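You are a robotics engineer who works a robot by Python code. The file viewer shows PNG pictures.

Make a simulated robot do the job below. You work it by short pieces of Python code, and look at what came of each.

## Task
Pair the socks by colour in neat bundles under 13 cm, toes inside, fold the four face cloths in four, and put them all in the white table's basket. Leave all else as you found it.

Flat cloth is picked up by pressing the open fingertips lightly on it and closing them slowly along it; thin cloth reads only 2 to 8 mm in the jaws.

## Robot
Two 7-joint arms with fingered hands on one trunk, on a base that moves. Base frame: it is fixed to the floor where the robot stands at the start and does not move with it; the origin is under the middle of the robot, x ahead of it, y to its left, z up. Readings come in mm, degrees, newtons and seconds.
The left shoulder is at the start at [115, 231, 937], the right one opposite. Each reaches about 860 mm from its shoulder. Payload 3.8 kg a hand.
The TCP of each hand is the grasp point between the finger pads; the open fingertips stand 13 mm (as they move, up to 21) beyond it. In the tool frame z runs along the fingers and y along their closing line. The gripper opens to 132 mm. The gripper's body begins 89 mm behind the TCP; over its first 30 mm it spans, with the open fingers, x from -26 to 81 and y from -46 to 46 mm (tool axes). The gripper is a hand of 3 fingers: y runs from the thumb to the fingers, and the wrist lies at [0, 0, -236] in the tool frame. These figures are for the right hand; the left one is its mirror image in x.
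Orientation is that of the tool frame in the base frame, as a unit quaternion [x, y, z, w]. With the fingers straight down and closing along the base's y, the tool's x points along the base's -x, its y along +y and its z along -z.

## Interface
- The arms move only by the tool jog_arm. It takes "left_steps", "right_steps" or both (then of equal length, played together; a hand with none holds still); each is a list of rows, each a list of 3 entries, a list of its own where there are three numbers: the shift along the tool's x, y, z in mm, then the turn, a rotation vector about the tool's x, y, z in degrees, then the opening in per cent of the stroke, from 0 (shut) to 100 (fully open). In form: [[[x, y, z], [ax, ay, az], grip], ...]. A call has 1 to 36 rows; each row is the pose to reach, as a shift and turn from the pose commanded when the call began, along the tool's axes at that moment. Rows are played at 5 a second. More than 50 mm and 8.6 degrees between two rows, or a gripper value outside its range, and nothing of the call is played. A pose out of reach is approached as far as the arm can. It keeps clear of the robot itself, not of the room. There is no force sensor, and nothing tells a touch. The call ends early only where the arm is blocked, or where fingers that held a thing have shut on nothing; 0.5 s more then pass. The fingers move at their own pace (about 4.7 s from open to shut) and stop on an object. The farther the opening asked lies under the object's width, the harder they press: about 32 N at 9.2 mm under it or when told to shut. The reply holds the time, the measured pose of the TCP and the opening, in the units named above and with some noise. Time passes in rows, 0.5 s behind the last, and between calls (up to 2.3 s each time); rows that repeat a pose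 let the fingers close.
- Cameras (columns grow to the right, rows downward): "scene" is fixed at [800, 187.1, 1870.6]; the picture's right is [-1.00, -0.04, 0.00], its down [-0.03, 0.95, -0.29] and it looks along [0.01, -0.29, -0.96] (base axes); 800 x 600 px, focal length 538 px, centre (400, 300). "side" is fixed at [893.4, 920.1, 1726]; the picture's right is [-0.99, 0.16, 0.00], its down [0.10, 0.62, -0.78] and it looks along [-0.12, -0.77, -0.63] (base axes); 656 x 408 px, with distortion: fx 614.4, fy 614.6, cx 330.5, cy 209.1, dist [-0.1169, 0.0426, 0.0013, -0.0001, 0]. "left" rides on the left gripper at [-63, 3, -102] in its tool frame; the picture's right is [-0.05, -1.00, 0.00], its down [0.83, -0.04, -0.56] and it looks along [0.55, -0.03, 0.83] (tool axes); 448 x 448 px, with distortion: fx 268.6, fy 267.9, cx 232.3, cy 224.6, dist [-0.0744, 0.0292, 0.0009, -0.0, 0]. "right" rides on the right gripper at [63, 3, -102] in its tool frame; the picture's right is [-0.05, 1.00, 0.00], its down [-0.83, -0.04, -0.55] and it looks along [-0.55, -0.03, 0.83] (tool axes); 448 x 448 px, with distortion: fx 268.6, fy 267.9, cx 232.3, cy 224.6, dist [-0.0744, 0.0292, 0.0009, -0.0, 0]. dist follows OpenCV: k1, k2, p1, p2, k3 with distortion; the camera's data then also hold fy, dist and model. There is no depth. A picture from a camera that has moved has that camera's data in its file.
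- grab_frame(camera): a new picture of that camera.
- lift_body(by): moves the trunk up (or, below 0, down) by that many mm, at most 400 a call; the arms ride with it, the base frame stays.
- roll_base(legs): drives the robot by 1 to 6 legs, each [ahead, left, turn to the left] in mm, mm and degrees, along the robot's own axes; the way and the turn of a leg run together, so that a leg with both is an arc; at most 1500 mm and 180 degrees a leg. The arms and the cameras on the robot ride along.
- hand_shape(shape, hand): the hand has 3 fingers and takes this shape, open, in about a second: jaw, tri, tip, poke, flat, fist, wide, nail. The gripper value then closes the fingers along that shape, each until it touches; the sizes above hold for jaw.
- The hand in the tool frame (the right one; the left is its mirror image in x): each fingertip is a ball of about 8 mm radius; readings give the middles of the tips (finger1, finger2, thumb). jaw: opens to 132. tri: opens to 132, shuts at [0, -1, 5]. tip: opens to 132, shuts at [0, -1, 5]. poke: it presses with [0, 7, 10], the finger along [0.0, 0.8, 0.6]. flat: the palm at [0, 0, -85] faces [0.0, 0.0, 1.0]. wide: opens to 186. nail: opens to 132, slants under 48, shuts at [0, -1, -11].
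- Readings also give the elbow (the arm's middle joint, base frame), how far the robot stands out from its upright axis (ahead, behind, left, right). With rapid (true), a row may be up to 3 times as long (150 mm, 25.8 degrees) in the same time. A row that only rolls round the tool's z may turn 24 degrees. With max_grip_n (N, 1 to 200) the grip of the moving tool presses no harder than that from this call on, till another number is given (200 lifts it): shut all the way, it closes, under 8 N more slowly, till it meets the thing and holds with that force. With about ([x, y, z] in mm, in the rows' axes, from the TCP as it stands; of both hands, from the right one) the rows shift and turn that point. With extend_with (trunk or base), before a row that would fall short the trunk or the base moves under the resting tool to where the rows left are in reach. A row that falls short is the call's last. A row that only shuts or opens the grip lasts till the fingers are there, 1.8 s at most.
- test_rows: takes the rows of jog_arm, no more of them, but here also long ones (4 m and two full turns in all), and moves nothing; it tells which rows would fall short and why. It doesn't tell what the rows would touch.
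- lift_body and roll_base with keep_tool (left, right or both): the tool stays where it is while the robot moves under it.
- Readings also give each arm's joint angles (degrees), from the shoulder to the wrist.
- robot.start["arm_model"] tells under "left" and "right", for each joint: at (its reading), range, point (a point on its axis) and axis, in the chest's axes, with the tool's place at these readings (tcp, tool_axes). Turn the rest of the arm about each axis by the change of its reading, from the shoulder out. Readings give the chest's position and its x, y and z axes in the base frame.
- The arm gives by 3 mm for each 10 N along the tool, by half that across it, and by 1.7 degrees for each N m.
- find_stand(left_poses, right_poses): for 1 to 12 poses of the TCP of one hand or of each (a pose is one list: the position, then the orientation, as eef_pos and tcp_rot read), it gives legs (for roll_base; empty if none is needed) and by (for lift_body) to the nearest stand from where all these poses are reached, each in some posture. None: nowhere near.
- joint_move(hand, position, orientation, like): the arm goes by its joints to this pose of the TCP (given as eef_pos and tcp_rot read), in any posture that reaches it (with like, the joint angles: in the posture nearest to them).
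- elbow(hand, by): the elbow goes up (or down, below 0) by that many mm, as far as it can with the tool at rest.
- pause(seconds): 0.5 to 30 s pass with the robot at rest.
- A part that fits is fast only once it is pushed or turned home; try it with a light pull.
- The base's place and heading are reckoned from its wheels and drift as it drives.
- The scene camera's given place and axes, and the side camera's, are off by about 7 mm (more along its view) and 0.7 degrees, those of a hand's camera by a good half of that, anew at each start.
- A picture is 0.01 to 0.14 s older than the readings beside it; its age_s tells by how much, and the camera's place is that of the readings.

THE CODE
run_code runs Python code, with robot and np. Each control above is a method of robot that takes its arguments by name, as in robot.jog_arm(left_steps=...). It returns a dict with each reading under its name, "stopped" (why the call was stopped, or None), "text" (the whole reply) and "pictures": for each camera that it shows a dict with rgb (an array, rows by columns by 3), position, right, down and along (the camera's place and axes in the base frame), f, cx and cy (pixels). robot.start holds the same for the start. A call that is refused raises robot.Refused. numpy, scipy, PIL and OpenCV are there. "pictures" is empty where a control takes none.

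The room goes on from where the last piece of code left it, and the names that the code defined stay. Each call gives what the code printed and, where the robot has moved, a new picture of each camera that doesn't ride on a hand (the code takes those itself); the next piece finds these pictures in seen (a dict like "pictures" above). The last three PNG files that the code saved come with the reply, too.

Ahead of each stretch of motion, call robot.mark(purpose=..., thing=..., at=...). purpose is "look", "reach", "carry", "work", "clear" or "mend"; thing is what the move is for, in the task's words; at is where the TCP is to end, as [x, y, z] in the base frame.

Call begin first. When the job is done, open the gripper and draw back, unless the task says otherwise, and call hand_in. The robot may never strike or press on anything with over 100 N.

Request:
begin()

```text
The code runs in /workdir/runs/start0.
time_s: 0.0
left_eef_pos: [458.6, 77.6, 974.2]
left_tcp_rot: [0.0, 1.0, 0.002, 0.002]
left_width: 132.0
left_shape: jaw
left_fingertips: [[-11.9, 74.0, 4.7], [12.0, 74.1, 5.4], [1.0, -74.1, 4.0]]
left_joint angles: [159.3, 59.0, -79.5, 94.4, -55.5, 105.5, -15.2]
left_elbow: [361.2, 343.1, 1116.0]
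right_eef_pos: [301.4, -220.9, 1027.1]
right_tcp_rot: [-0.001, 1.0, -0.002, 0.0]
right_width: 132.0
right_shape: jaw
right_fingertips: [[12.3, 73.5, 5.5], [-11.9, 73.7, 4.0], [0.1, -75.1, 4.1]]
right_joint angles: [44.9, 139.5, 42.3, 108.8, -27.2, 106.8, 147.3]
right_elbow: [141.0, -447.0, 1153.0]
trunk travel left (down, up): [-216.0, 265.0]
robot x, y, heading: [-0.4, 0.8, -0.1]
stands out: [550.0, 300.0, 410.0, 520.0]
chest position: [70.9, -0.1, 922.9]
chest axes: [[0.7962, 0.0, -0.6051], [0.0, 1.0, 0.0], [0.6051, 0.0, 0.7962]]
at 0 s; pictures: scene, side
```

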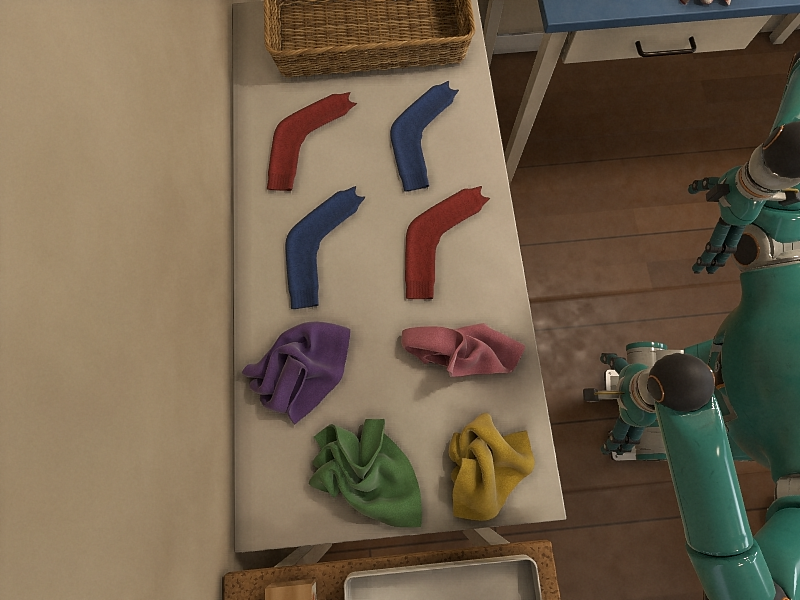

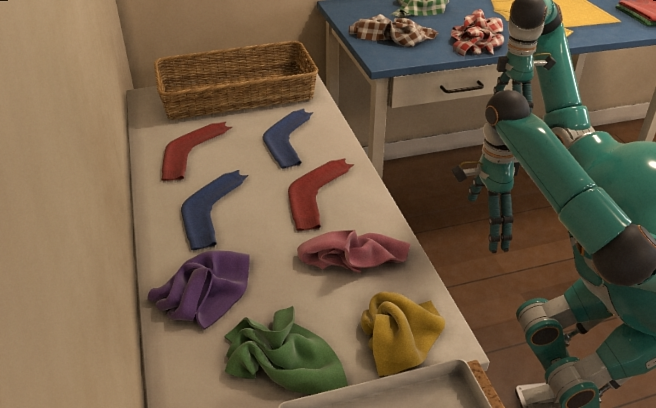

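```python
import json
s=robot.start
for k,v in s.items():
    if k=='pictures':
        for c,p in v.items():
            print(c,{kk:(vv if kk!='rgb' else vv.shape) for kk,vv in p.items()})
    else: print(k,v)
import os; print(os.listdir('.'))
print([m for m in dir(robot) if not m.startswith('_')])
```

```text
stopped None
text time_s: 0.0
left_eef_pos: [458.6, 77.6, 974.2]
left_tcp_rot: [0.0, 1.0, 0.002, 0.002]
left_width: 132.0
left_shape: jaw
left_fingertips: [[-11.9, 74.0, 4.7], [12.0, 74.1, 5.4], [1.0, -74.1, 4.0]]
left_joint angles: [159.3, 59.0, -79.5, 94.4, -55.5, 105.5, -15.2]
left_elbow: [361.2, 343.1, 1116.0]
right_eef_pos: [301.4, -220.9, 1027.1]
right_tcp_rot: [-0.001, 1.0, -0.002, 0.0]
right_width: 132.0
right_shape: jaw
right_fingertips: [[12.3, 73.5, 5.5], [-11.9, 73.7, 4.0], [0.1, -75.1, 4.1]]
right_joint angles: [44.9, 139.5, 42.3, 108.8, -27.2, 106.8, 147.3]
right_elbow: [141.0, -447.0, 1153.0]
trunk travel left (down, up): [-216.0, 265.0]
robot x, y, heading: [-0.4, 0.8, -0.1]
stands out: [550.0, 300.0, 410.0, 520.0]
chest position: [70.9, -0.1, 922.9]
chest axes: [[0.7962, 0.0, -0.6051], [0.0, 1.0, 0.0], [0.6051, 0.0, 0.7962]]
time_s 0.0
left_eef_pos [458.6, 77.6, 974.2]
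left_tcp_rot [0.0, 1.0, 0.002, 0.002]
left_width 132.0
left_shape jaw
left_fingertips [[-11.9, 74.0, 4.7], [12.0, 74.1, 5.4], [1.0, -74.1, 4.0]]
left_joint angles [159.3, 59.0, -79.5, 94.4, -55.5, 105.5, -15.2]
left_elbow [361.2, 343.1, 1116.0]
right_eef_pos [301.4, -220.9, 1027.1]
right_tcp_rot [-0.001, 1.0, -0.002, 0.0]
right_width 132.0
right_shape jaw
right_fingertips [[12.3, 73.5, 5.5], [-11.9, 73.7, 4.0], [0.1, -75.1, 4.1]]
right_joint angles [44.9, 139.5, 42.3, 108.8, -27.2, 106.8, 147.3]
right_elbow [141.0, -447.0, 1153.0]
trunk travel left (down, up) [-216.0, 265.0]
robot x, y, heading [-0.4, 0.8, -0.1]
stands out [550.0, 300.0, 410.0, 520.0]
chest position [70.9, -0.1, 922.9]
chest axes [[0.7962, 0.0, -0.6051], [0.0, 1.0, 0.0], [0.6051, 0.0, 0.7962]]
scene {'position': array([ 800. ,  187.1, 1870.6]), 'right': array([-0.9994, -0.0357,  0.    ]), 'down': array([-0.0341,  0.9549, -0.2949]), 'along': array([ 0.0105, -0.2947, -0.9555]), 'f': 537.5, 'cx': 400.0, 'cy': 300.0, 'age_s': 0.092, 'rgb': (600, 800, 3)}
right {'position': array([ 238.7, -217.5, 1129.2]), 'right': array([ 0.0483,  0.9989, -0.0042]), 'down': array([ 0.8311, -0.0379,  0.5548]), 'along': array([ 0.554 , -0.0304, -0.832 ]), 'f': 268.6, 'cx': 232.3, 'cy': 224.6, 'fy': 267.9, 'dist': array([-0.0744,  0.0292,  0.0009, -0.    ,  0.    ]), 'model': 'radial', 'age_s': 0.05, 'rgb': (448, 448, 3)}
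left {'position': array([ 521.9,   81.3, 1076.1]), 'right': array([ 0.0529, -0.9987, -0.0023]), 'down': array([-0.8324, -0.0455,  0.5524]), 'along': array([-0.5517, -0.0273, -0.8336]), 'f': 268.6, 'cx': 232.3, 'cy': 224.6, 'fy': 267.9, 'dist': array([-0.0744,  0.0292,  0.0009, -0.    ,  0.    ]), 'model': 'radial', 'age_s': 0.03, 'rgb': (448, 448, 3)}
side {'position': array([ 893.4,  920.1, 1726. ]), 'right': array([-0.9876,  0.1567,  0.    ]), 'down': array([ 0.0981,  0.6182, -0.7799]), 'along': array([-0.1222, -0.7703, -0.6259]), 'f': 614.4, 'cx': 330.5, 'cy': 209.1, 'fy': 614.6, 'dist': array([-1.169e-01,  4.260e-02,  1.300e-03, -1.000e-04,  0.000e+00]), 'model': 'radial', 'age_s': 0.044, 'rgb': (408, 656, 3)}
arm_model {'left': {'at': [159.26, 58.97, -79.46, 94.43, -55.51, 105.45, -15.17], 'range': [[-66.0, 170.0], [-23.0, 147.0], [-147.0, 147.0], [2.0, 144.0], [-164.0, 164.0], [-115.0, 115.0], [-172.0, 172.0]], 'point': [[20.0, 173.9, 0.0], [27.2, 231.2, 37.7], [52.8, 272.9, 121.2], [114.2, 343.4, 328.7], [125.9, 265.3, 389.7], [134.1, 76.9, 463.0], [167.5, 77.1, 419.3]], 'axis': [[0.0, -0.9553, -0.2955], [-0.9352, -0.1047, 0.3383], [-0.2641, -0.4304, -0.8631], [0.9626, -0.0611, -0.264], [-0.0403, 0.9311, -0.3624], [0.7659, 0.2617, 0.5873], [-0.6077, -0.0034, 0.7941]], 'slides': [False, False, False, False, False, False, False], 'tcp': [277.7, 77.7, 275.3], 'tool_axes': [[-0.7941, 0.0, -0.6077], [-0.002, 1.0, 0.0027], [0.6077, 0.0034, -0.7941]]}, 'right': {'at': [44.94, 139.53, 42.27, 108.78, -27.24, 106.76, 147.32], 'range': [[-66.0, 170.0], [-23.0, 147.0], [-147.0, 147.0], [2.0, 144.0], [-164.0, 164.0], [-115.0, 115.0], [-172.0, 172.0]], 'point': [[20.0, -173.9, 0.0], [34.4, -241.2, 5.7], [-2.1, -308.4, 64.8], [-83.8, -447.1, 225.8], [-70.6, -383.7, 301.7], [-22.5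, -220.2, 410.8], [10.8, -220.4, 367.0]], 'axis': [[0.0, -0.9553, 0.2955], [-0.7079, -0.2087, -0.6748], [-0.3778, -0.6953, 0.6114], [-0.9178, 0.3685, -0.148], [0.2375, 0.808, 0.5392], [-0.6703, 0.5381, -0.5111], [0.6047, -0.0031, -0.7964]], 'slides': [False, False, False, False, False, False, False], 'tcp': [120.4, -220.9, 222.6], 'tool_axes': [[-0.7964, -0.0023, -0.6047], [0.0001, 1.0, -0.0039], [0.6047, -0.0031, -0.7964]]}}
['now.json', '.link', '.new', '.mark', '.shown', 'printed.txt', 'pics']
['Refused', 'start']
at 0 s; pictures: none, as the robot has not moved
```

```python
import cv2, numpy as np
from PIL import Image
from scipy.spatial.transform import Rotation as Rot, Slerp
np.set_printoptions(precision=1,suppress=True,linewidth=160)
def Kd(p):
    K=np.array([[p['f'],0,p['cx']],[0,p.get('fy',p['f']),p['cy']],[0,0,1.]])
    d=np.array(p.get('dist',np.zeros(5)),float)
    return K,d
def Rc(p): return np.array([p['right'],p['down'],p['along']],float)
def ray(p,uv):
    K,d=Kd(p)
    uv=np.array(uv,float).reshape(-1,1,2)
    n=cv2.undistortPoints(uv,K,d).reshape(-1,2)
    r=np.c_[n,np.ones(len(n))]@Rc(p)
    return r/np.linalg.norm(r,axis=1)[:,None]
def bp(p,uv,z):
    r=ray(p,uv); o=np.array(p['position'],float)
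    t=(z-o[2])/r[:,2]
    out=o+r*t[:,None]
    return out[0] if np.ndim(uv)==1 else out
def proj(p,X):
    K,d=Kd(p); X1=np.array(X,float).reshape(-1,3)
    c=(X1-np.array(p['position']))@Rc(p).T
    uv,_=cv2.projectPoints(c,np.zeros(3),np.zeros(3),K,d)
    uv=uv.reshape(-1,2)
    return uv[0] if np.ndim(X)==1 else uv
def tri(obs):
    A=np.zeros((3,3));b=np.zeros(3);L=[]
    for p,uv in obs:
        r=ray(p,uv)[0];o=np.array(p['position'],float)
        M=np.eye(3)-np.outer(r,r);A+=M;b+=M@o;L.append((M,o))
    X=np.linalg.solve(A,b)
    return X,[round(float(np.linalg.norm(M@(X-o))),1) for M,o in L]
def crop(p,box,s,name,grid=None):
    im=p['rgb'] if isinstance(p,dict) else p
    x0,y0,x1,y1=box
    c=cv2.resize(im[y0:y1,x0:x1],None,fx=s,fy=s,interpolation=cv2.INTER_CUBIC)
    c=np.ascontiguousarray(c)
    if grid:
        for x in range((x0//grid+1)*grid,x1,grid):
            X=int((x-x0+.5)*s); cv2.line(c,(X,0),(X,8),(255,255,255),1); cv2.putText(c,str(x),(X-12,20),0,.38,(255,255,255),1)
        for y in range((y0//grid+1)*grid,y1,grid):
            Y=int((y-y0+.5)*s); cv2.line(c,(0,Y),(8,Y),(255,255,255),1); cv2.putText(c,str(y),(10,Y+4),0,.38,(255,255,255),1)
    Image.fromarray(c).save(name); return c
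P=robot.start['pictures']
crop(P['scene'],(220,0,580,320),3,'a.png',20)
crop(P['scene'],(220,300,580,600),3,'b.png',20)
crop(P['side'],(110,20,520,408),2.6,'c.png',20)
```

```text
at 0 s; pictures: a.png, b.png, c.png
```

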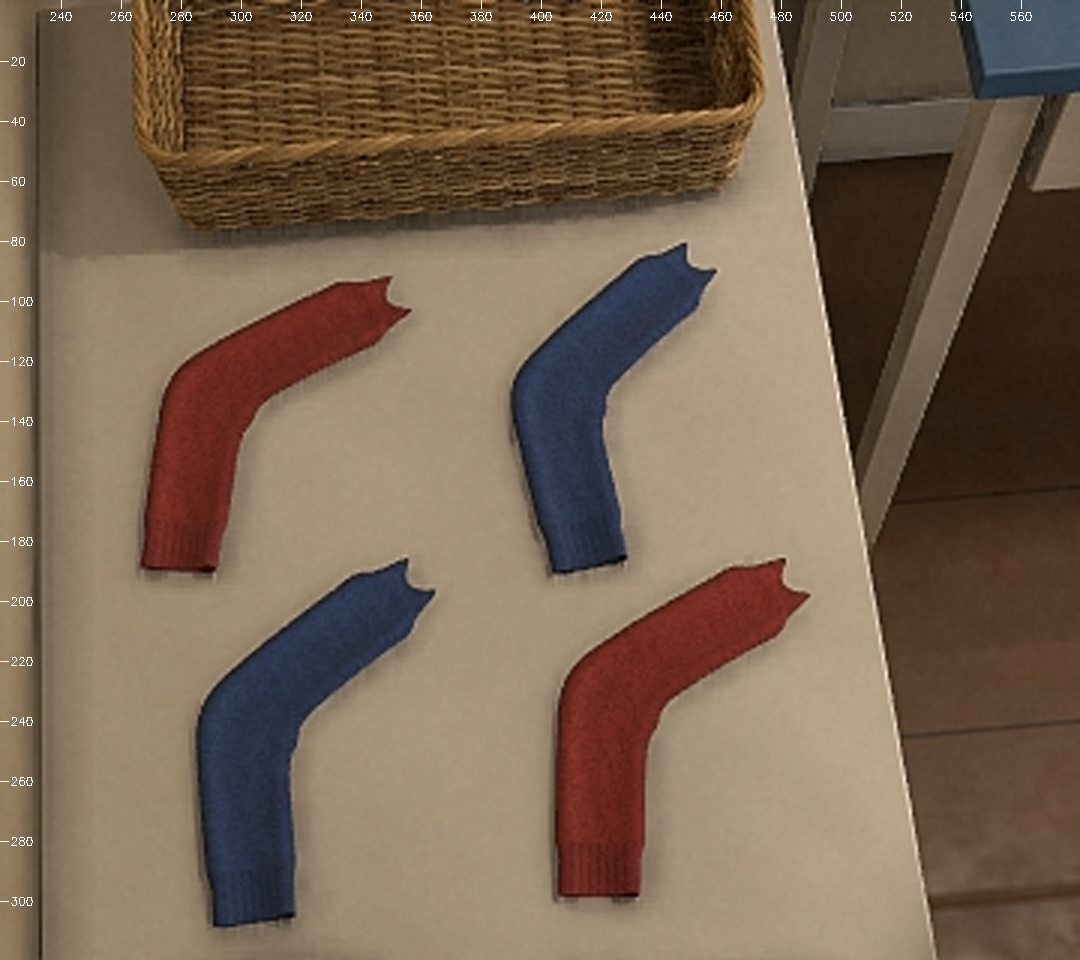

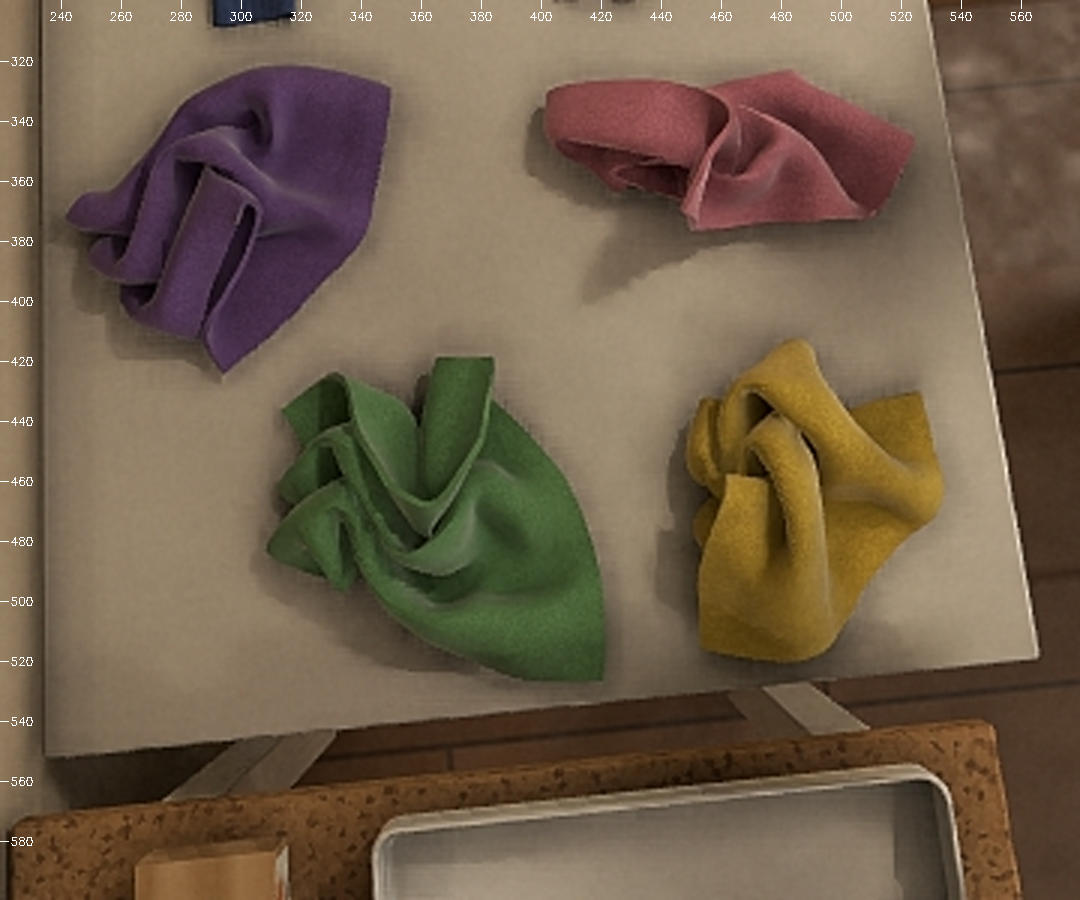

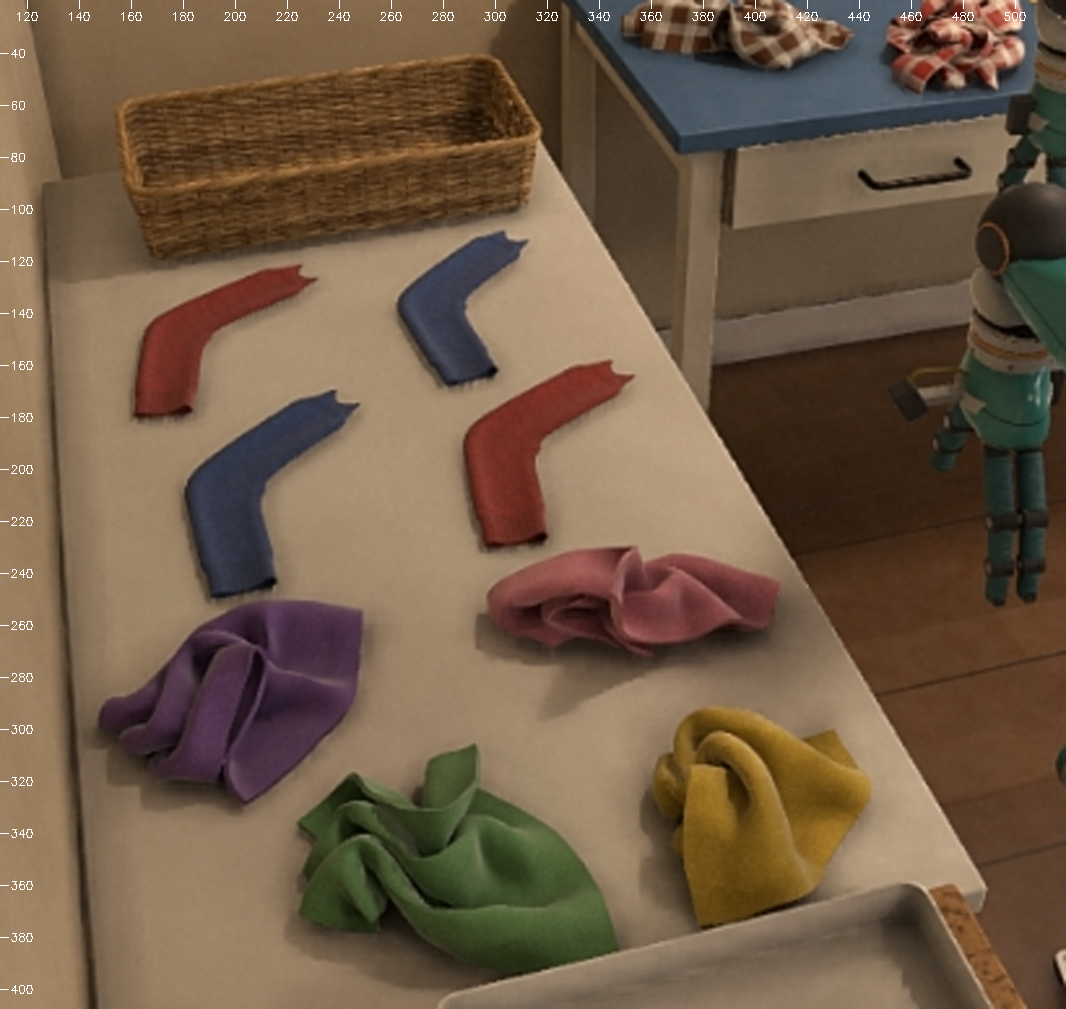

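```python
S,D=P['scene'],P['side']
pairs={'tablecorner':((566,518.5),(489,362)),
'r1 toeA':((349.5,91.5),(225.5,121.3)),'r1 toeB':((356.7,103),(231.7,127)),
'b1 toeA':((448.3,80.5),(303.5,108.5)),'b1 toeB':((458.5,89.5),(312.7,112)),
'b2 toeA':((355.3,185.7),(238.8,169.6)),'b2 toeB':((364.7,196.7),(247.8,175)),
'r2 toeA':((481,185.7),(344.6,158)),'r2 toeB':((489.7,198),(353.6,164.2)),
'r2 cuffL':((405.7,298),(296,229.5)),'r2 cuffR':((432.7,298),(320,227)),
'purple c1':((350,329),(249,254.3)),'purple c2':((294.3,424),(204,328.3)),
'pink c1':((524,345),(409.5,244)),'yellow c1':((526,430),(430.6,300)),
'yellow c2':((453,516),(379,375.5)),'yellow c3':((461.7,458),(375.6,314)),'green c1':((313.5,436),(224.7,335.5)),
'green c2':((384,418.5),(293,305.5)),
}
for k,(a,b) in pairs.items(): print(k,*tri([(S,a),(D,b)]))
im=np.hstack([P['left']['rgb'],P['right']['rgb']]); Image.fromarray(im).save('a.png')
```

```text
tablecorner [488.4 269.5 792.8] [1.1, 1.1]
r1 toeA [ 949.6 -639.1  821.4] [2.8, 2.8]
r1 toeB [ 932.3 -611.9  816.7] [3.5, 3.5]
b1 toeA [ 719.4 -677.8  820.8] [1.6, 1.6]
b1 toeB [ 695.3 -654.1  820.1] [1.5, 1.5]
b2 toeA [ 921.6 -398.2  815.3] [2.4, 2.4]
b2 toeB [ 899.7 -373.   813.4] [2.5, 2.5]
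r2 toeA [ 644.  -407.5  815.7] [1.0, 1.0]
r2 toeB [ 624.9 -379.7  812.7] [1.1, 1.1]
r2 cuffL [ 802.2 -144.8  810.7] [2.1, 2.1]
r2 cuffR [ 746.3 -147.4  808.7] [2.2, 2.2]
purple c1 [912.9 -74.  814.3] [2.4, 2.4]
purple c2 [1010.3  116.8  808.2] [3.5, 3.5]
pink c1 [560.4 -53.5 813.2] [0.8, 0.8]
yellow c1 [560.  112.5 808.2] [0.1, 0.1]
yellow c2 [700.3 271.9 802.9] [1.5, 1.5]
yellow c3 [688.5 169.4 852.8] [0.1, 0.1]
green c1 [971.5 137.8 805. ] [3.2, 3.2]
green c2 [835.6 102.  828.6] [2.2, 2.2]
at 0 s; pictures: a.png
```

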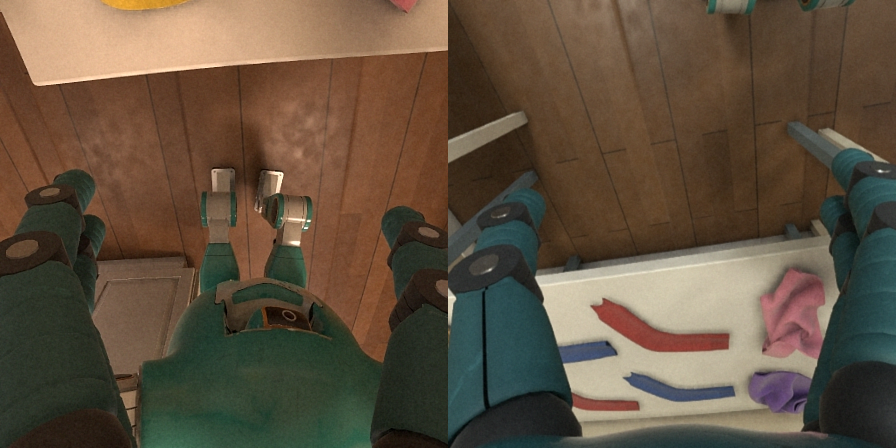

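```python
def grab(c,n=1):
    ims=[]
    for i in range(n):
        r=robot.grab_frame(camera=c); p=dict(r['pictures'][c]); ims.append(p['rgb'].astype(np.float32))
    p['rgb']=np.clip(np.mean(ims,0)+.5,0,255).astype(np.uint8)
    global last_grab; last_grab=r
    return p
P0={c:grab(c,3) for c in ['scene','side','left','right']}
print(last_grab.keys()); print(last_grab['text'])
crop(P0['right'],(80,230,400,440),3.6,'a.png',20)
crop(P0['left'],(0,0,448,120),2.6,'b.png',20)
a=crop(P0['scene'],(570,160,800,480),3,'c.png',20)
b=crop(P0['side'],(440,0,600,270),3.555,'c.png',20)
h=min(a.shape[0],b.shape[0]); Image.fromarray(np.hstack([a[:h],b[:h]])).save('c.png')
```

```text
dict_keys(['stopped', 'text', 'taken', 'pictures'])
taken
at 0 s; pictures: a.png, b.png, c.png
```

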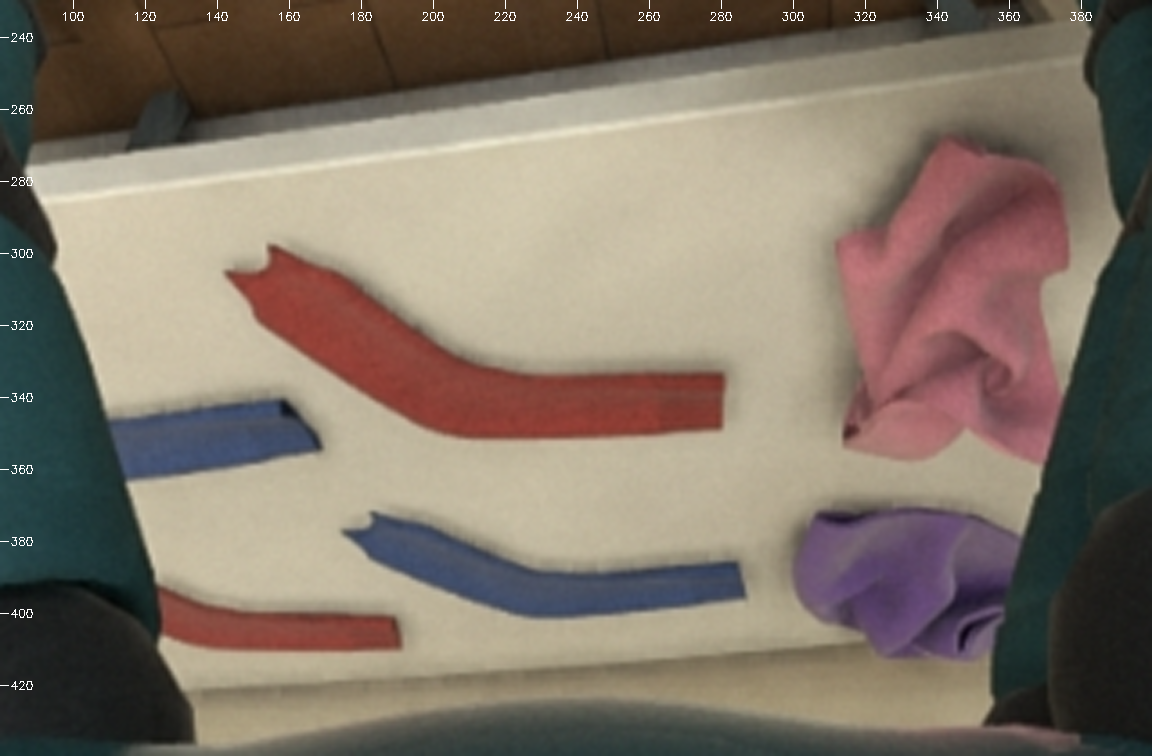

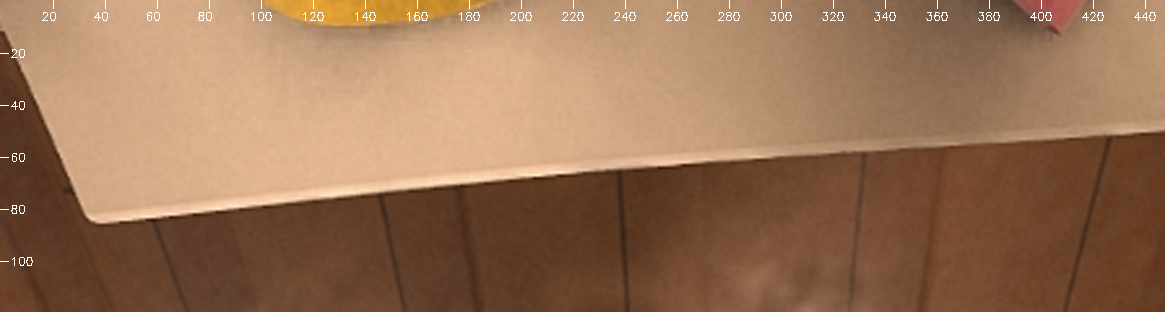

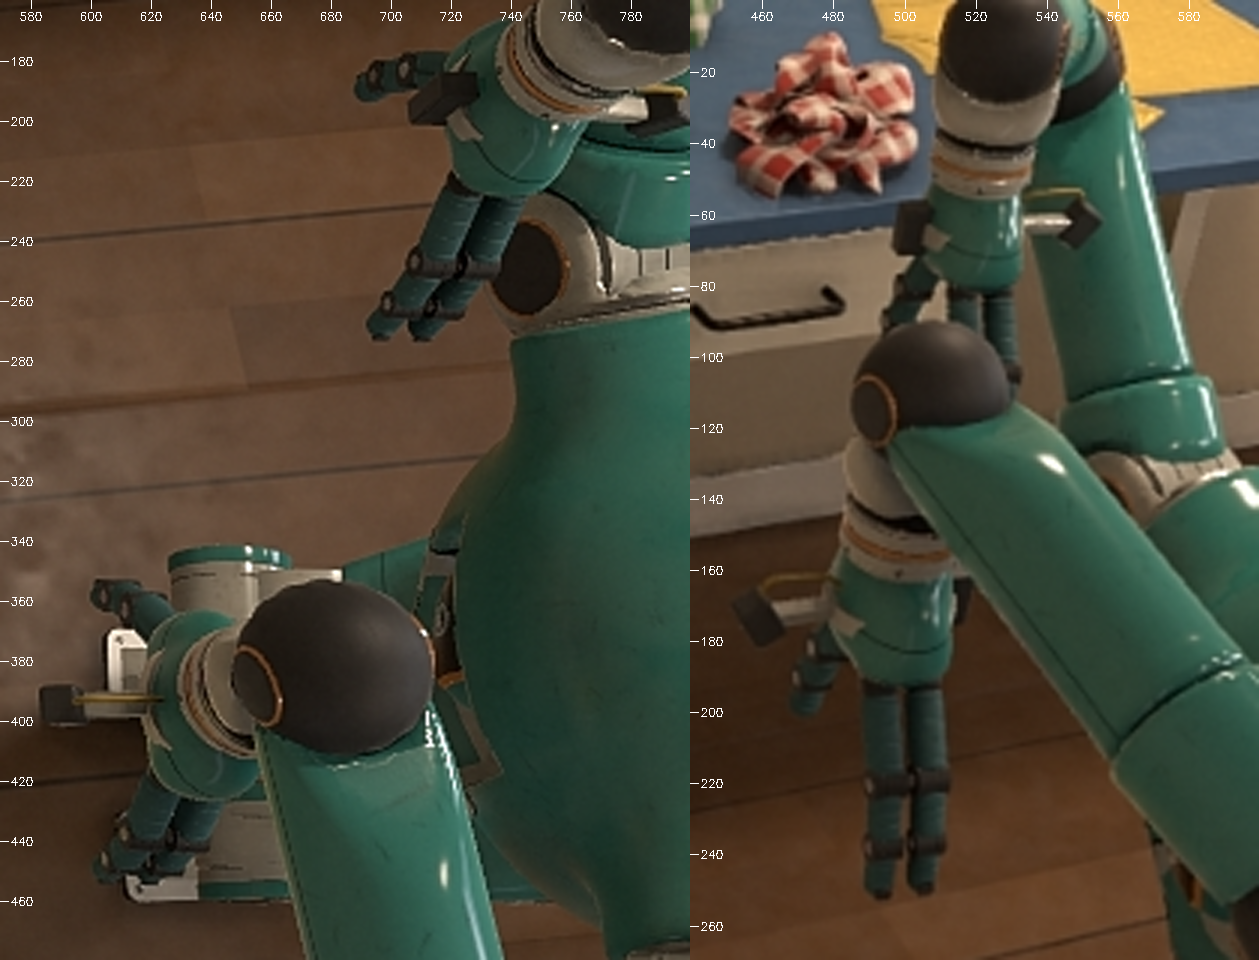

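```python
from scipy.optimize import least_squares
def cc(X,Y,x0,y0,s): return (X/s+x0-.5,Y/s+y0-.5)
sa=lambda X,Y:cc(X,Y,220,0,3); sb=lambda X,Y:cc(X,Y,220,300,3); sd=lambda X,Y:cc(X,Y,110,20,2.6)
rr=lambda X,Y:cc(X,Y,80,230,3.6); ll=lambda X,Y:cc(X,Y,0,0,2.6)
sc=lambda X,Y:cc(X,Y,570,160,3); sd2=lambda X,Y:cc(X-690,Y,440,0,3.555)
# name: (height over table or None, sigma, obs)
PTS={
'tc':(0,1,{'scene':sb(1039,657),'side':sd(987,890),'left':ll(90,221)}),
'r1A':(5,3,{'scene':sa(391,275),'side':sd(301,264)}),
'r1B':(5,3,{'scene':sa(411,310),'side':sd(317,279)}),
'b1A':(5,3,{'scene':sa(686,242),'side':sd(504,231)}),
'b1B':(5,3,{'scene':sa(717,269),'side':sd(528,240)}),
'b2A':(5,3,{'scene':sa(407,558),'side':sd(336,389),'right':rr(342,531)}),
'b2B':(5,3,{'scene':sa(435,591),'side':sd(359,404),'right':rr(371,512)}),
'r2A':(5,3,{'scene':sa(784,558),'side':sd(611,359),'right':rr(224,271)}),
'r2B':(5,3,{'scene':sa(810,595),'side':sd(634,375),'right':rr(270,244)}),
'r2cL':(6,3,{'scene':sa(558,895),'side':sd(484,546),'right':rr(723,428)}),
'r2cR':(6,3,{'scene':sa(639,895),'side':sd(546,539),'right':rr(724,374)}),
'b2cL':(6,3,{'scene':sa(214,926),'side':sd(212,597),'right':rr(746,598)}),
'b2cR':(6,3,{'scene':sa(295,915),'side':sd(276,583),'right':rr(737,563)}),
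'r1cL':(6,3,{'scene':sa(141,567),'side':sd(135,414),'right':rr(401,648)}),
'r1cR':(6,3,{'scene':sa(217,570),'side':sd(192,410),'right':rr(393,618)}),
'pk':(None,0,{'scene':sb(914,135),'side':sd(780,582),'right':rr(948,138),'left':ll(1057,34)}),
'pu1':(None,0,{'scene':sb(391,88),'side':sd(362,610)}),
'pu2':(4,4,{'scene':sb(223,373),'side':sd(245,802)}),
'y1':(None,0,{'scene':sb(919,391),'side':sd(834,729)}),
'y2':(None,0,{'scene':sb(700,650),'side':sd(700,925)}),
'y3':(None,0,{'scene':sb(725,475),'side':sd(691,765)}),
'g1':(None,0,{'scene':sb(281,409),'side':sd(298,821)}),
'g2':(None,0,{'scene':sb(493,357),'side':sd(476,743)}),
}
def tipsW(r,h):
    R=Rot.from_quat(r[h+'_tcp_rot']); return np.array(r[h+'_eef_pos'])+R.apply(np.array(r[h+'_fingertips']))
tl=tipsW(robot.start,'left'); tr=tipsW(robot.start,'right')
print(tl,tr)
for c in ['scene','side']:
    print(c,proj(P0[c],tl),proj(P0[c],tr))
print([sc(101,597),sc(104,866),sc(366,88),sc(379,329),sc(421,331)],[sd2(804,702),sd2(880,884),sd2(921,881)])
```

```text
[[470.5 151.6 969.8]
 [446.6 151.7 969. ]
 [457.6   3.5 969.9]] [[ 289.  -147.4 1021.3]
 [ 313.2 -147.2 1022.8]
 [ 301.5 -296.  1023.3]]
scene [[604.8 450.5]
 [619.4 451.2]
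 [605.7 360.2]] [[710.5 269.4]
 [696.6 268.7]
 [692.7 189.6]]
side [[492.6 249.1]
 [504.8 248. ]
 [472.5 199.4]] [[525.2 132.3]
 [515.2 132.6]
 [495.5  99.5]]
[(603.1666666666666, 358.5), (604.1666666666666, 448.1666666666667), (691.5, 188.83333333333334), (695.8333333333334, 269.1666666666667), (709.8333333333334, 269.8333333333333)] [(471.5675105485232, 196.96835443037975), (492.9458509142053, 248.16385372714487), (504.4789029535865, 247.31997187060477)]
at 0 s; pictures: none, as the robot has not moved
```

```python
KNOWN=[('scene',tl[2],sc(101,597)),('scene',tl[0],sc(104,866)),('scene',tr[2],sc(366,88)),('scene',tr[1],sc(379,329)),('scene',tr[0],sc(421,331)),
('side',tl[2],sd2(804,702)),('side',tl[0],sd2(880,884)),('side',tl[1],sd2(921,881))]
def corr(p,v):
    q=dict(p); R=Rc(p); 
    R2=Rot.from_rotvec(np.radians(v[3:6])).as_matrix()@R
    q['right'],q['down'],q['along']=R2
    q['position']=np.array(p['position'])+np.array(v[:3])@R
    return q
cams=['scene','side','left','right']; names=list(PTS)
X0=np.array([tri([(P0[c],uv) for c,uv in PTS[n][2].items()])[0] for n in names])
def res(v):
    C={c:corr(P0[c],v[6*i:6*i+6]) for i,c in enumerate(cams)}
    zt=v[24]; X=v[25:].reshape(-1,3); r=[]
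    for i,c in enumerate(cams):
        sp,sr=((4,4,8),.45) if i<2 else ((3.5,3.5,4),.3)
        r+=list(v[6*i:6*i+3]/np.array(sp))+list(v[6*i+3:6*i+6]/sr)
    for n,x in zip(names,X):
        h,sg,o=PTS[n]
        if h is not None: r.append((x[2]-zt-h)/sg)
        for c,uv in o.items(): r+=list((proj(C[c],x)-uv)/.6)
    for c,x,uv in KNOWN: r+=list((proj(C[c],x)-uv)/2.2)
    return np.array(r)
sol=least_squares(res,np.r_[np.zeros(24),800,X0.ravel()])
v=sol.x; print(sol.cost,len(sol.fun)-len(v)); print(np.round(v[:24].reshape(4,6),2).tolist()); print('zt',v[24],np.sqrt(np.linalg.inv(sol.jac.T@sol.jac)[24,24]))
for n,x in zip(names,v[25:].reshape(-1,3)): print(n,x)
CAL={c:v[6*i:6*i+6].copy() for i,c in enumerate(cams)}; ZT=v[24]
def G(c,n=1): return corr(grab(c,n),CAL[c])
def top(p,z,box=(450,1200,-1050,320),s=1.0,name=None,grid=50):
    # picture: up=+x, left=+y
    x0,x1,y0,y1=box
    xs=x1-(np.arange(int((x1-x0)*s))+.5)/s; ys=y1-(np.arange(int((y1-y0)*s))+.5)/s
    Xg,Yg=np.meshgrid(xs,ys,indexing='ij')
    Pw=np.stack([Xg,Yg,np.full_like(Xg,z)],-1).reshape(-1,3)
    c=(Pw-np.array(p['position']))@Rc(p).T
    K,d=Kd(p); zz=np.where(c[:,2]>1,c[:,2],np.nan); a=c[:,0]/zz;b=c[:,1]/zz;r2=a*a+b*b
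    f=1+d[0]*r2+d[1]*r2*r2
    u=(a*f+2*d[2]*a*b+d[3]*(r2+2*a*a))*K[0,0]+K[0,2]; w=(b*f+d[2]*(r2+2*b*b)+2*d[3]*a*b)*K[1,1]+K[1,2]
    u=np.nan_to_num(u,nan=-9);w=np.nan_to_num(w,nan=-9)
    im=cv2.remap(p['rgb'],u.reshape(Xg.shape).astype(np.float32),w.reshape(Xg.shape).astype(np.float32),cv2.INTER_CUBIC)
    raw=im.copy()
    if grid:
        for x in range(int(np.ceil(x0/grid))*grid,int(x1),grid):
            cv2.putText(im,str(x),(2,int((x1-x)*s)+4),0,.38,(255,255,255),1)
            for y in range(int(np.ceil(y0/grid))*grid,int(y1),grid):
                cv2.drawMarker(im,(int((y1-y)*s),int((x1-x)*s)),(255,255,255),cv2.MARKER_CROSS,5,1)
        for y in range(int(np.ceil(y0/grid))*grid,int(y1),grid if s>=.9 else 2*grid):
            cv2.putText(im,str(y),(int((y1-y)*s)-16,12),0,.38,(255,255,255),1)
    if name: Image.fromarray(im).save(name)
    return im,raw
S=corr(P0['scene'],CAL['scene']); D=corr(P0['side'],CAL['side'])
top(S,ZT+3,s=1.0,name='a.png'); top(D,ZT+3,box=(0,1250,-1400,320),s=.75,name='b.png',grid=100);
```

```text
9.821815434194924 80
[[0.05, 0.32, -4.75, 0.09, 0.02, 0.1], [-0.35, 0.49, 6.23, 0.26, -0.15, 0.42], [-1.72, -0.11, 2.6, 0.04, 0.07, 0.03], [-2.45, 4.07, -0.59, 0.32, 0.22, -0.15]]
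zt 794.0589634584984 2.945609339507719
tc [486.6 273.1 793.9]
r1A [ 950.9 -655.8  799.1]
r1B [ 933.6 -624.3  797.8]
b1A [ 717.4 -695.9  798.9]
b1B [ 692.6 -671.1  799. ]
b2A [ 921.9 -404.5  800.2]
b2B [ 899.9 -379.7  797.9]
r2A [ 641.1 -415.9  800.3]
r2B [ 622.1 -386.8  799. ]
r2cL [ 801.  -145.6  800.3]
r2cR [ 744.9 -147.9  799.7]
b2cL [1038.4 -114.5  799.8]
b2cR [ 983.4 -124.9  799. ]
r1cL [1119.4 -390.6  800.5]
r1cR [1063.1 -389.5  800.3]
pk [556.9 -54.7 806.2]
pu1 [912.2 -73.8 804.9]
pu2 [1009.5  119.5  801.7]
y1 [557.9 114.6 804.6]
y2 [698.5 276.  802.6]
y3 [687.1 172.3 850. ]
g1 [970.6 141.  799.9]
g2 [834.2 104.8 823.7]
at 0 s; pictures: a.png, b.png
```

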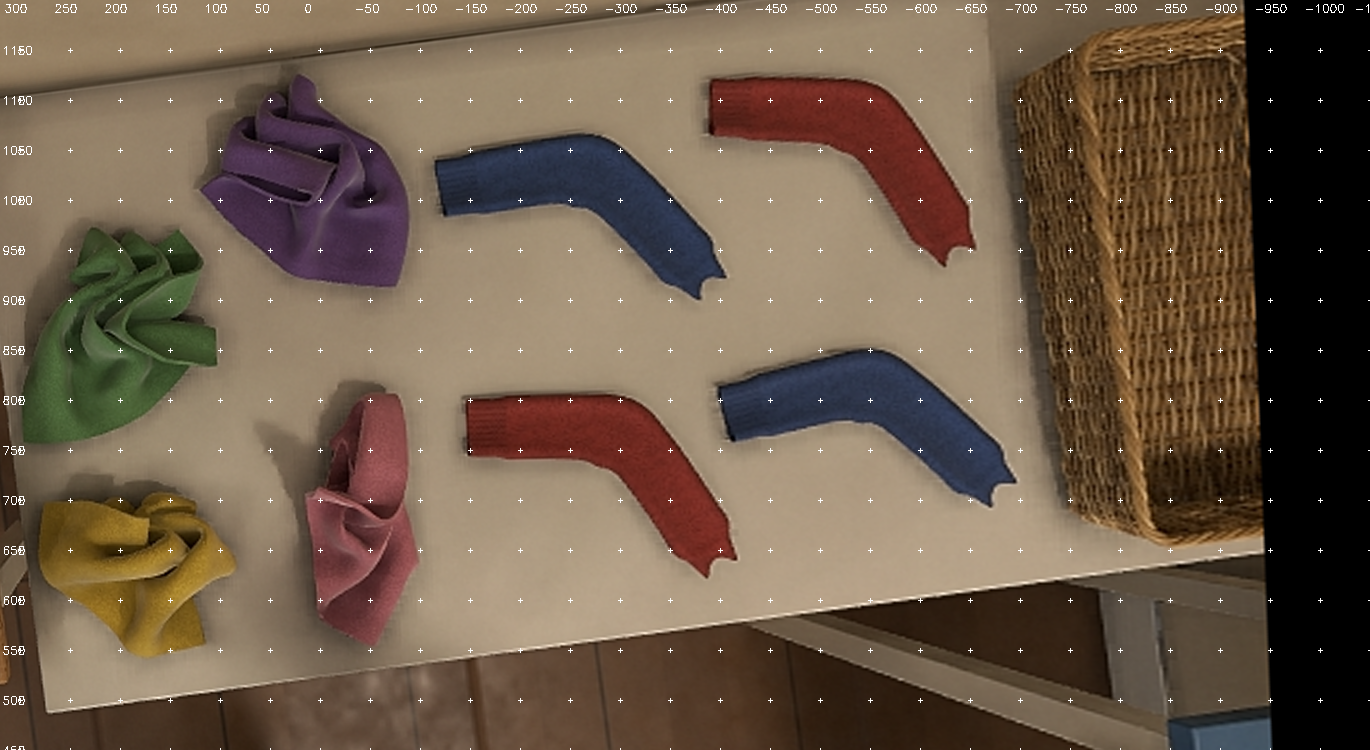

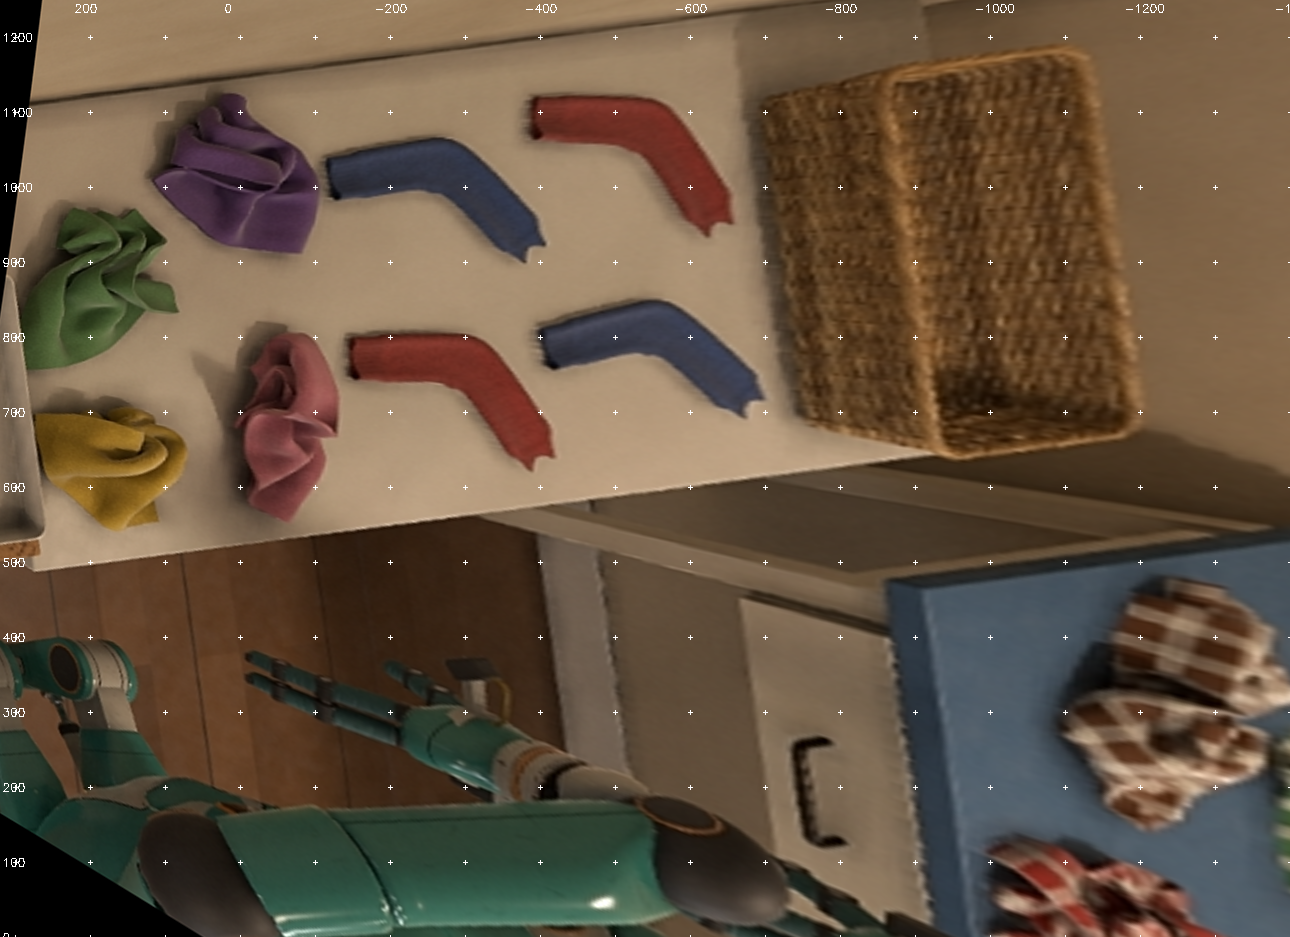

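```python
TH=np.radians(7.65); O=np.array([486.6,273.1])
U=np.array([np.cos(TH),np.sin(TH),0]); V=np.array([-np.sin(TH),np.cos(TH),0]); Z=np.array([0,0,1.])
def T2W(u,v,h=0): return np.array([O[0],O[1],ZT])+u*U+v*V+h*Z
def W2T(X):
    d=np.array(X,float)-np.array([O[0],O[1],ZT]); return np.stack([d@U,d@V,d@Z],-1)
for n,a,b in [('rim near far',sa(160,158),sd(140,197)),('rim near front',sa(752,103),sd(536,136)),('bot far',sa(190,229),sd(157,259)),('bot front',sa(722,186),sd(524,206))]:
    X,e=tri([(S,a),(D,b)]); print(n,X,e,W2T(X))
for n,b in [('rim back far',sd(122,104)),('rim back front',sd(492,58))]:
    X=bp(D,b,ZT+125); print(n,X,W2T(X))
print('table back corner',W2T(bp(D,sd(43,186),ZT)), 'far left',W2T(bp(S,sb(46,755),ZT)))
L0=corr(P0['left'],CAL['left'])
print('knee',tri([(L0,(218,209)),(D,(545,335))]),tri([(L0,(292,211)),(D,(535,313))]),tri([(L0,(292,211)),(S,(645,358))]))
print('feet',bp(L0,[(212,169),(235,169),(261,171),(283,172)],20))
print('blue table corner',tri([(S,sa(985,80)),(D,sd(680,137))]))
def quat(R): return Rot.from_matrix(R).as_quat()
def Rdown(yaw,tilt=0,tdir=0):
    # yaw: direction of tool y (closing line, thumb->fingers) measured from +y ; tilt: fingers lean toward azimuth tdir
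    R=np.array([[-1,0,0],[0,1,0],[0,0,-1.]]).T
    R=Rot.from_euler('z',yaw,degrees=True).as_matrix()@R
    ax=np.array([np.sin(np.radians(tdir)),-np.cos(np.radians(tdir)),0])
    return Rot.from_rotvec(ax*np.radians(tilt)).as_matrix()@R
print(Rdown(0,30,0))
def pose7(p,R): return [list(map(float,p)),list(map(float,quat(R)))]
for tl_ in (0,25):
  try:
    r=robot.find_stand(left_poses=[list(map(float,np.r_[[1090,-410,800],quat(Rdown(0,tl_,0))])),list(map(float,np.r_[[1010,-140,800],quat(Rdown(0,tl_,0))]))],
     right_poses=[list(map(float,np.r_[[970,-620,800],quat(Rdown(0,tl_,0))])),list(map(float,np.r_[[930,-370,800],quat(Rdown(0,tl_,0))]))])
    print(r['text'])
  except Exception as e: print(e)
```

```text
rim near far [1119.6 -689.6  880.4] [0.0, 0.0] [  499.2 -1038.4    86.3]
rim near front [ 674.4 -746.   892.1] [1.9, 1.9] [   50.5 -1035.     98. ]
bot far [1113.7 -693.2  799. ] [0.6, 0.6] [  492.9 -1041.2     5. ]
bot front [ 688.  -750.4  799.6] [1.0, 1.0] [   63.3 -1041.2     5.5]
rim back far [1144.6 -849.7  919.1] [  502.7 -1200.4   125. ]
rim back front [ 704.2 -909.5  919.1] [   58.3 -1201.    125. ]
table back corner [  614.6 -1269.8     0. ] far left [616.1  -3.5   0. ]
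knee (array([252.4,  98.7, 615.6]), [0.2, 0.2]) (array([161.2, -93.5, 458.6]), [3.3, 3.3]) (array([ 105.4, -127.3,  351.2]), [4.3, 4.3])
feet [[  94.9  148.8   20. ]
 [  99.9   53.3   20. ]
 [  97.2  -55.5   20. ]
 [  98.1 -148.    20. ]]
blue table corner (array([ 483.8, -827.4,  837.9]), [0.0, 0.0])
[[-0.9  0.   0.5]
 [ 0.   1.   0. ]
 [-0.5  0.  -0.9]]
legs: [[525.0, -375.0, 0.0], [0.0, 0.0, -15.0]]
by: 200.0
legs: [[450.0, -525.0, 0.0]]
by: 100.0
at 0 s; pictures: scene, side
```

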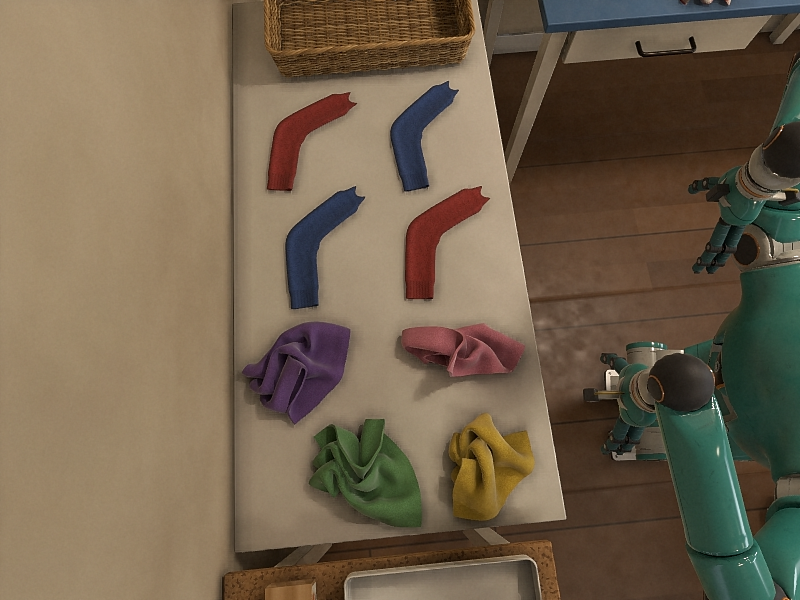

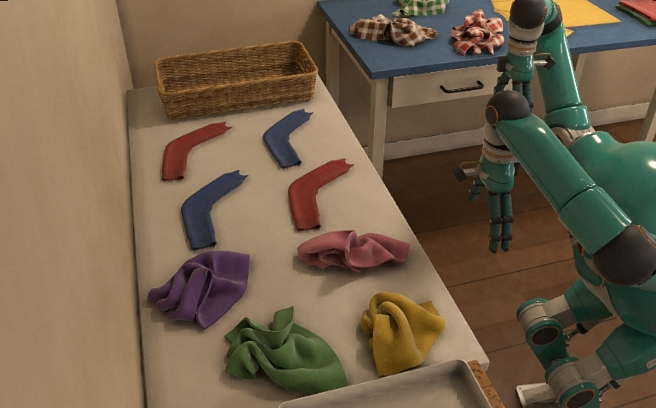

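```python
robot.mark(purpose="reach",thing="socks",at=[460,78,1130])
r=robot.lift_body(by=160); print(r['text']); ST=r
```

```text
time_s: 2.5
left_eef_pos: [459.0, 77.8, 1132.4]
left_tcp_rot: [-0.001, 1.0, 0.001, 0.001]
left_width: 132.0
left_shape: jaw
left_fingertips: [[-11.9, 74.0, 4.7], [12.0, 74.1, 5.4], [1.0, -74.1, 4.0]]
left_joint angles: [136.2, 52.0, -61.2, 87.2, -65.2, 115.0, -15.4]
left_elbow: [362.0, 325.0, 1232.0]
right_eef_pos: [302.3, -221.3, 1186.1]
right_tcp_rot: [-0.002, 1.0, -0.002, 0.0]
right_width: 132.0
right_shape: jaw
right_fingertips: [[12.3, 73.5, 5.5], [-11.9, 73.7, 4.0], [0.1, -75.1, 4.1]]
right_joint angles: [35.5, 146.7, 31.7, 104.5, -25.2, 101.3, 134.7]
right_elbow: [89.9, -414.1, 1337.9]
trunk travel left (down, up): [-376.0, 105.0]
robot x, y, heading: [-0.3, 0.8, -0.1]
stands out: [550.0, 280.0, 400.0, 490.0]
chest position: [41.1, 0.0, 1075.7]
chest axes: [[0.8938, 0.0, -0.4485], [0.0, 1.0, 0.0], [0.4485, 0.0, 0.8938]]
at 3 s; pictures: scene, side
```

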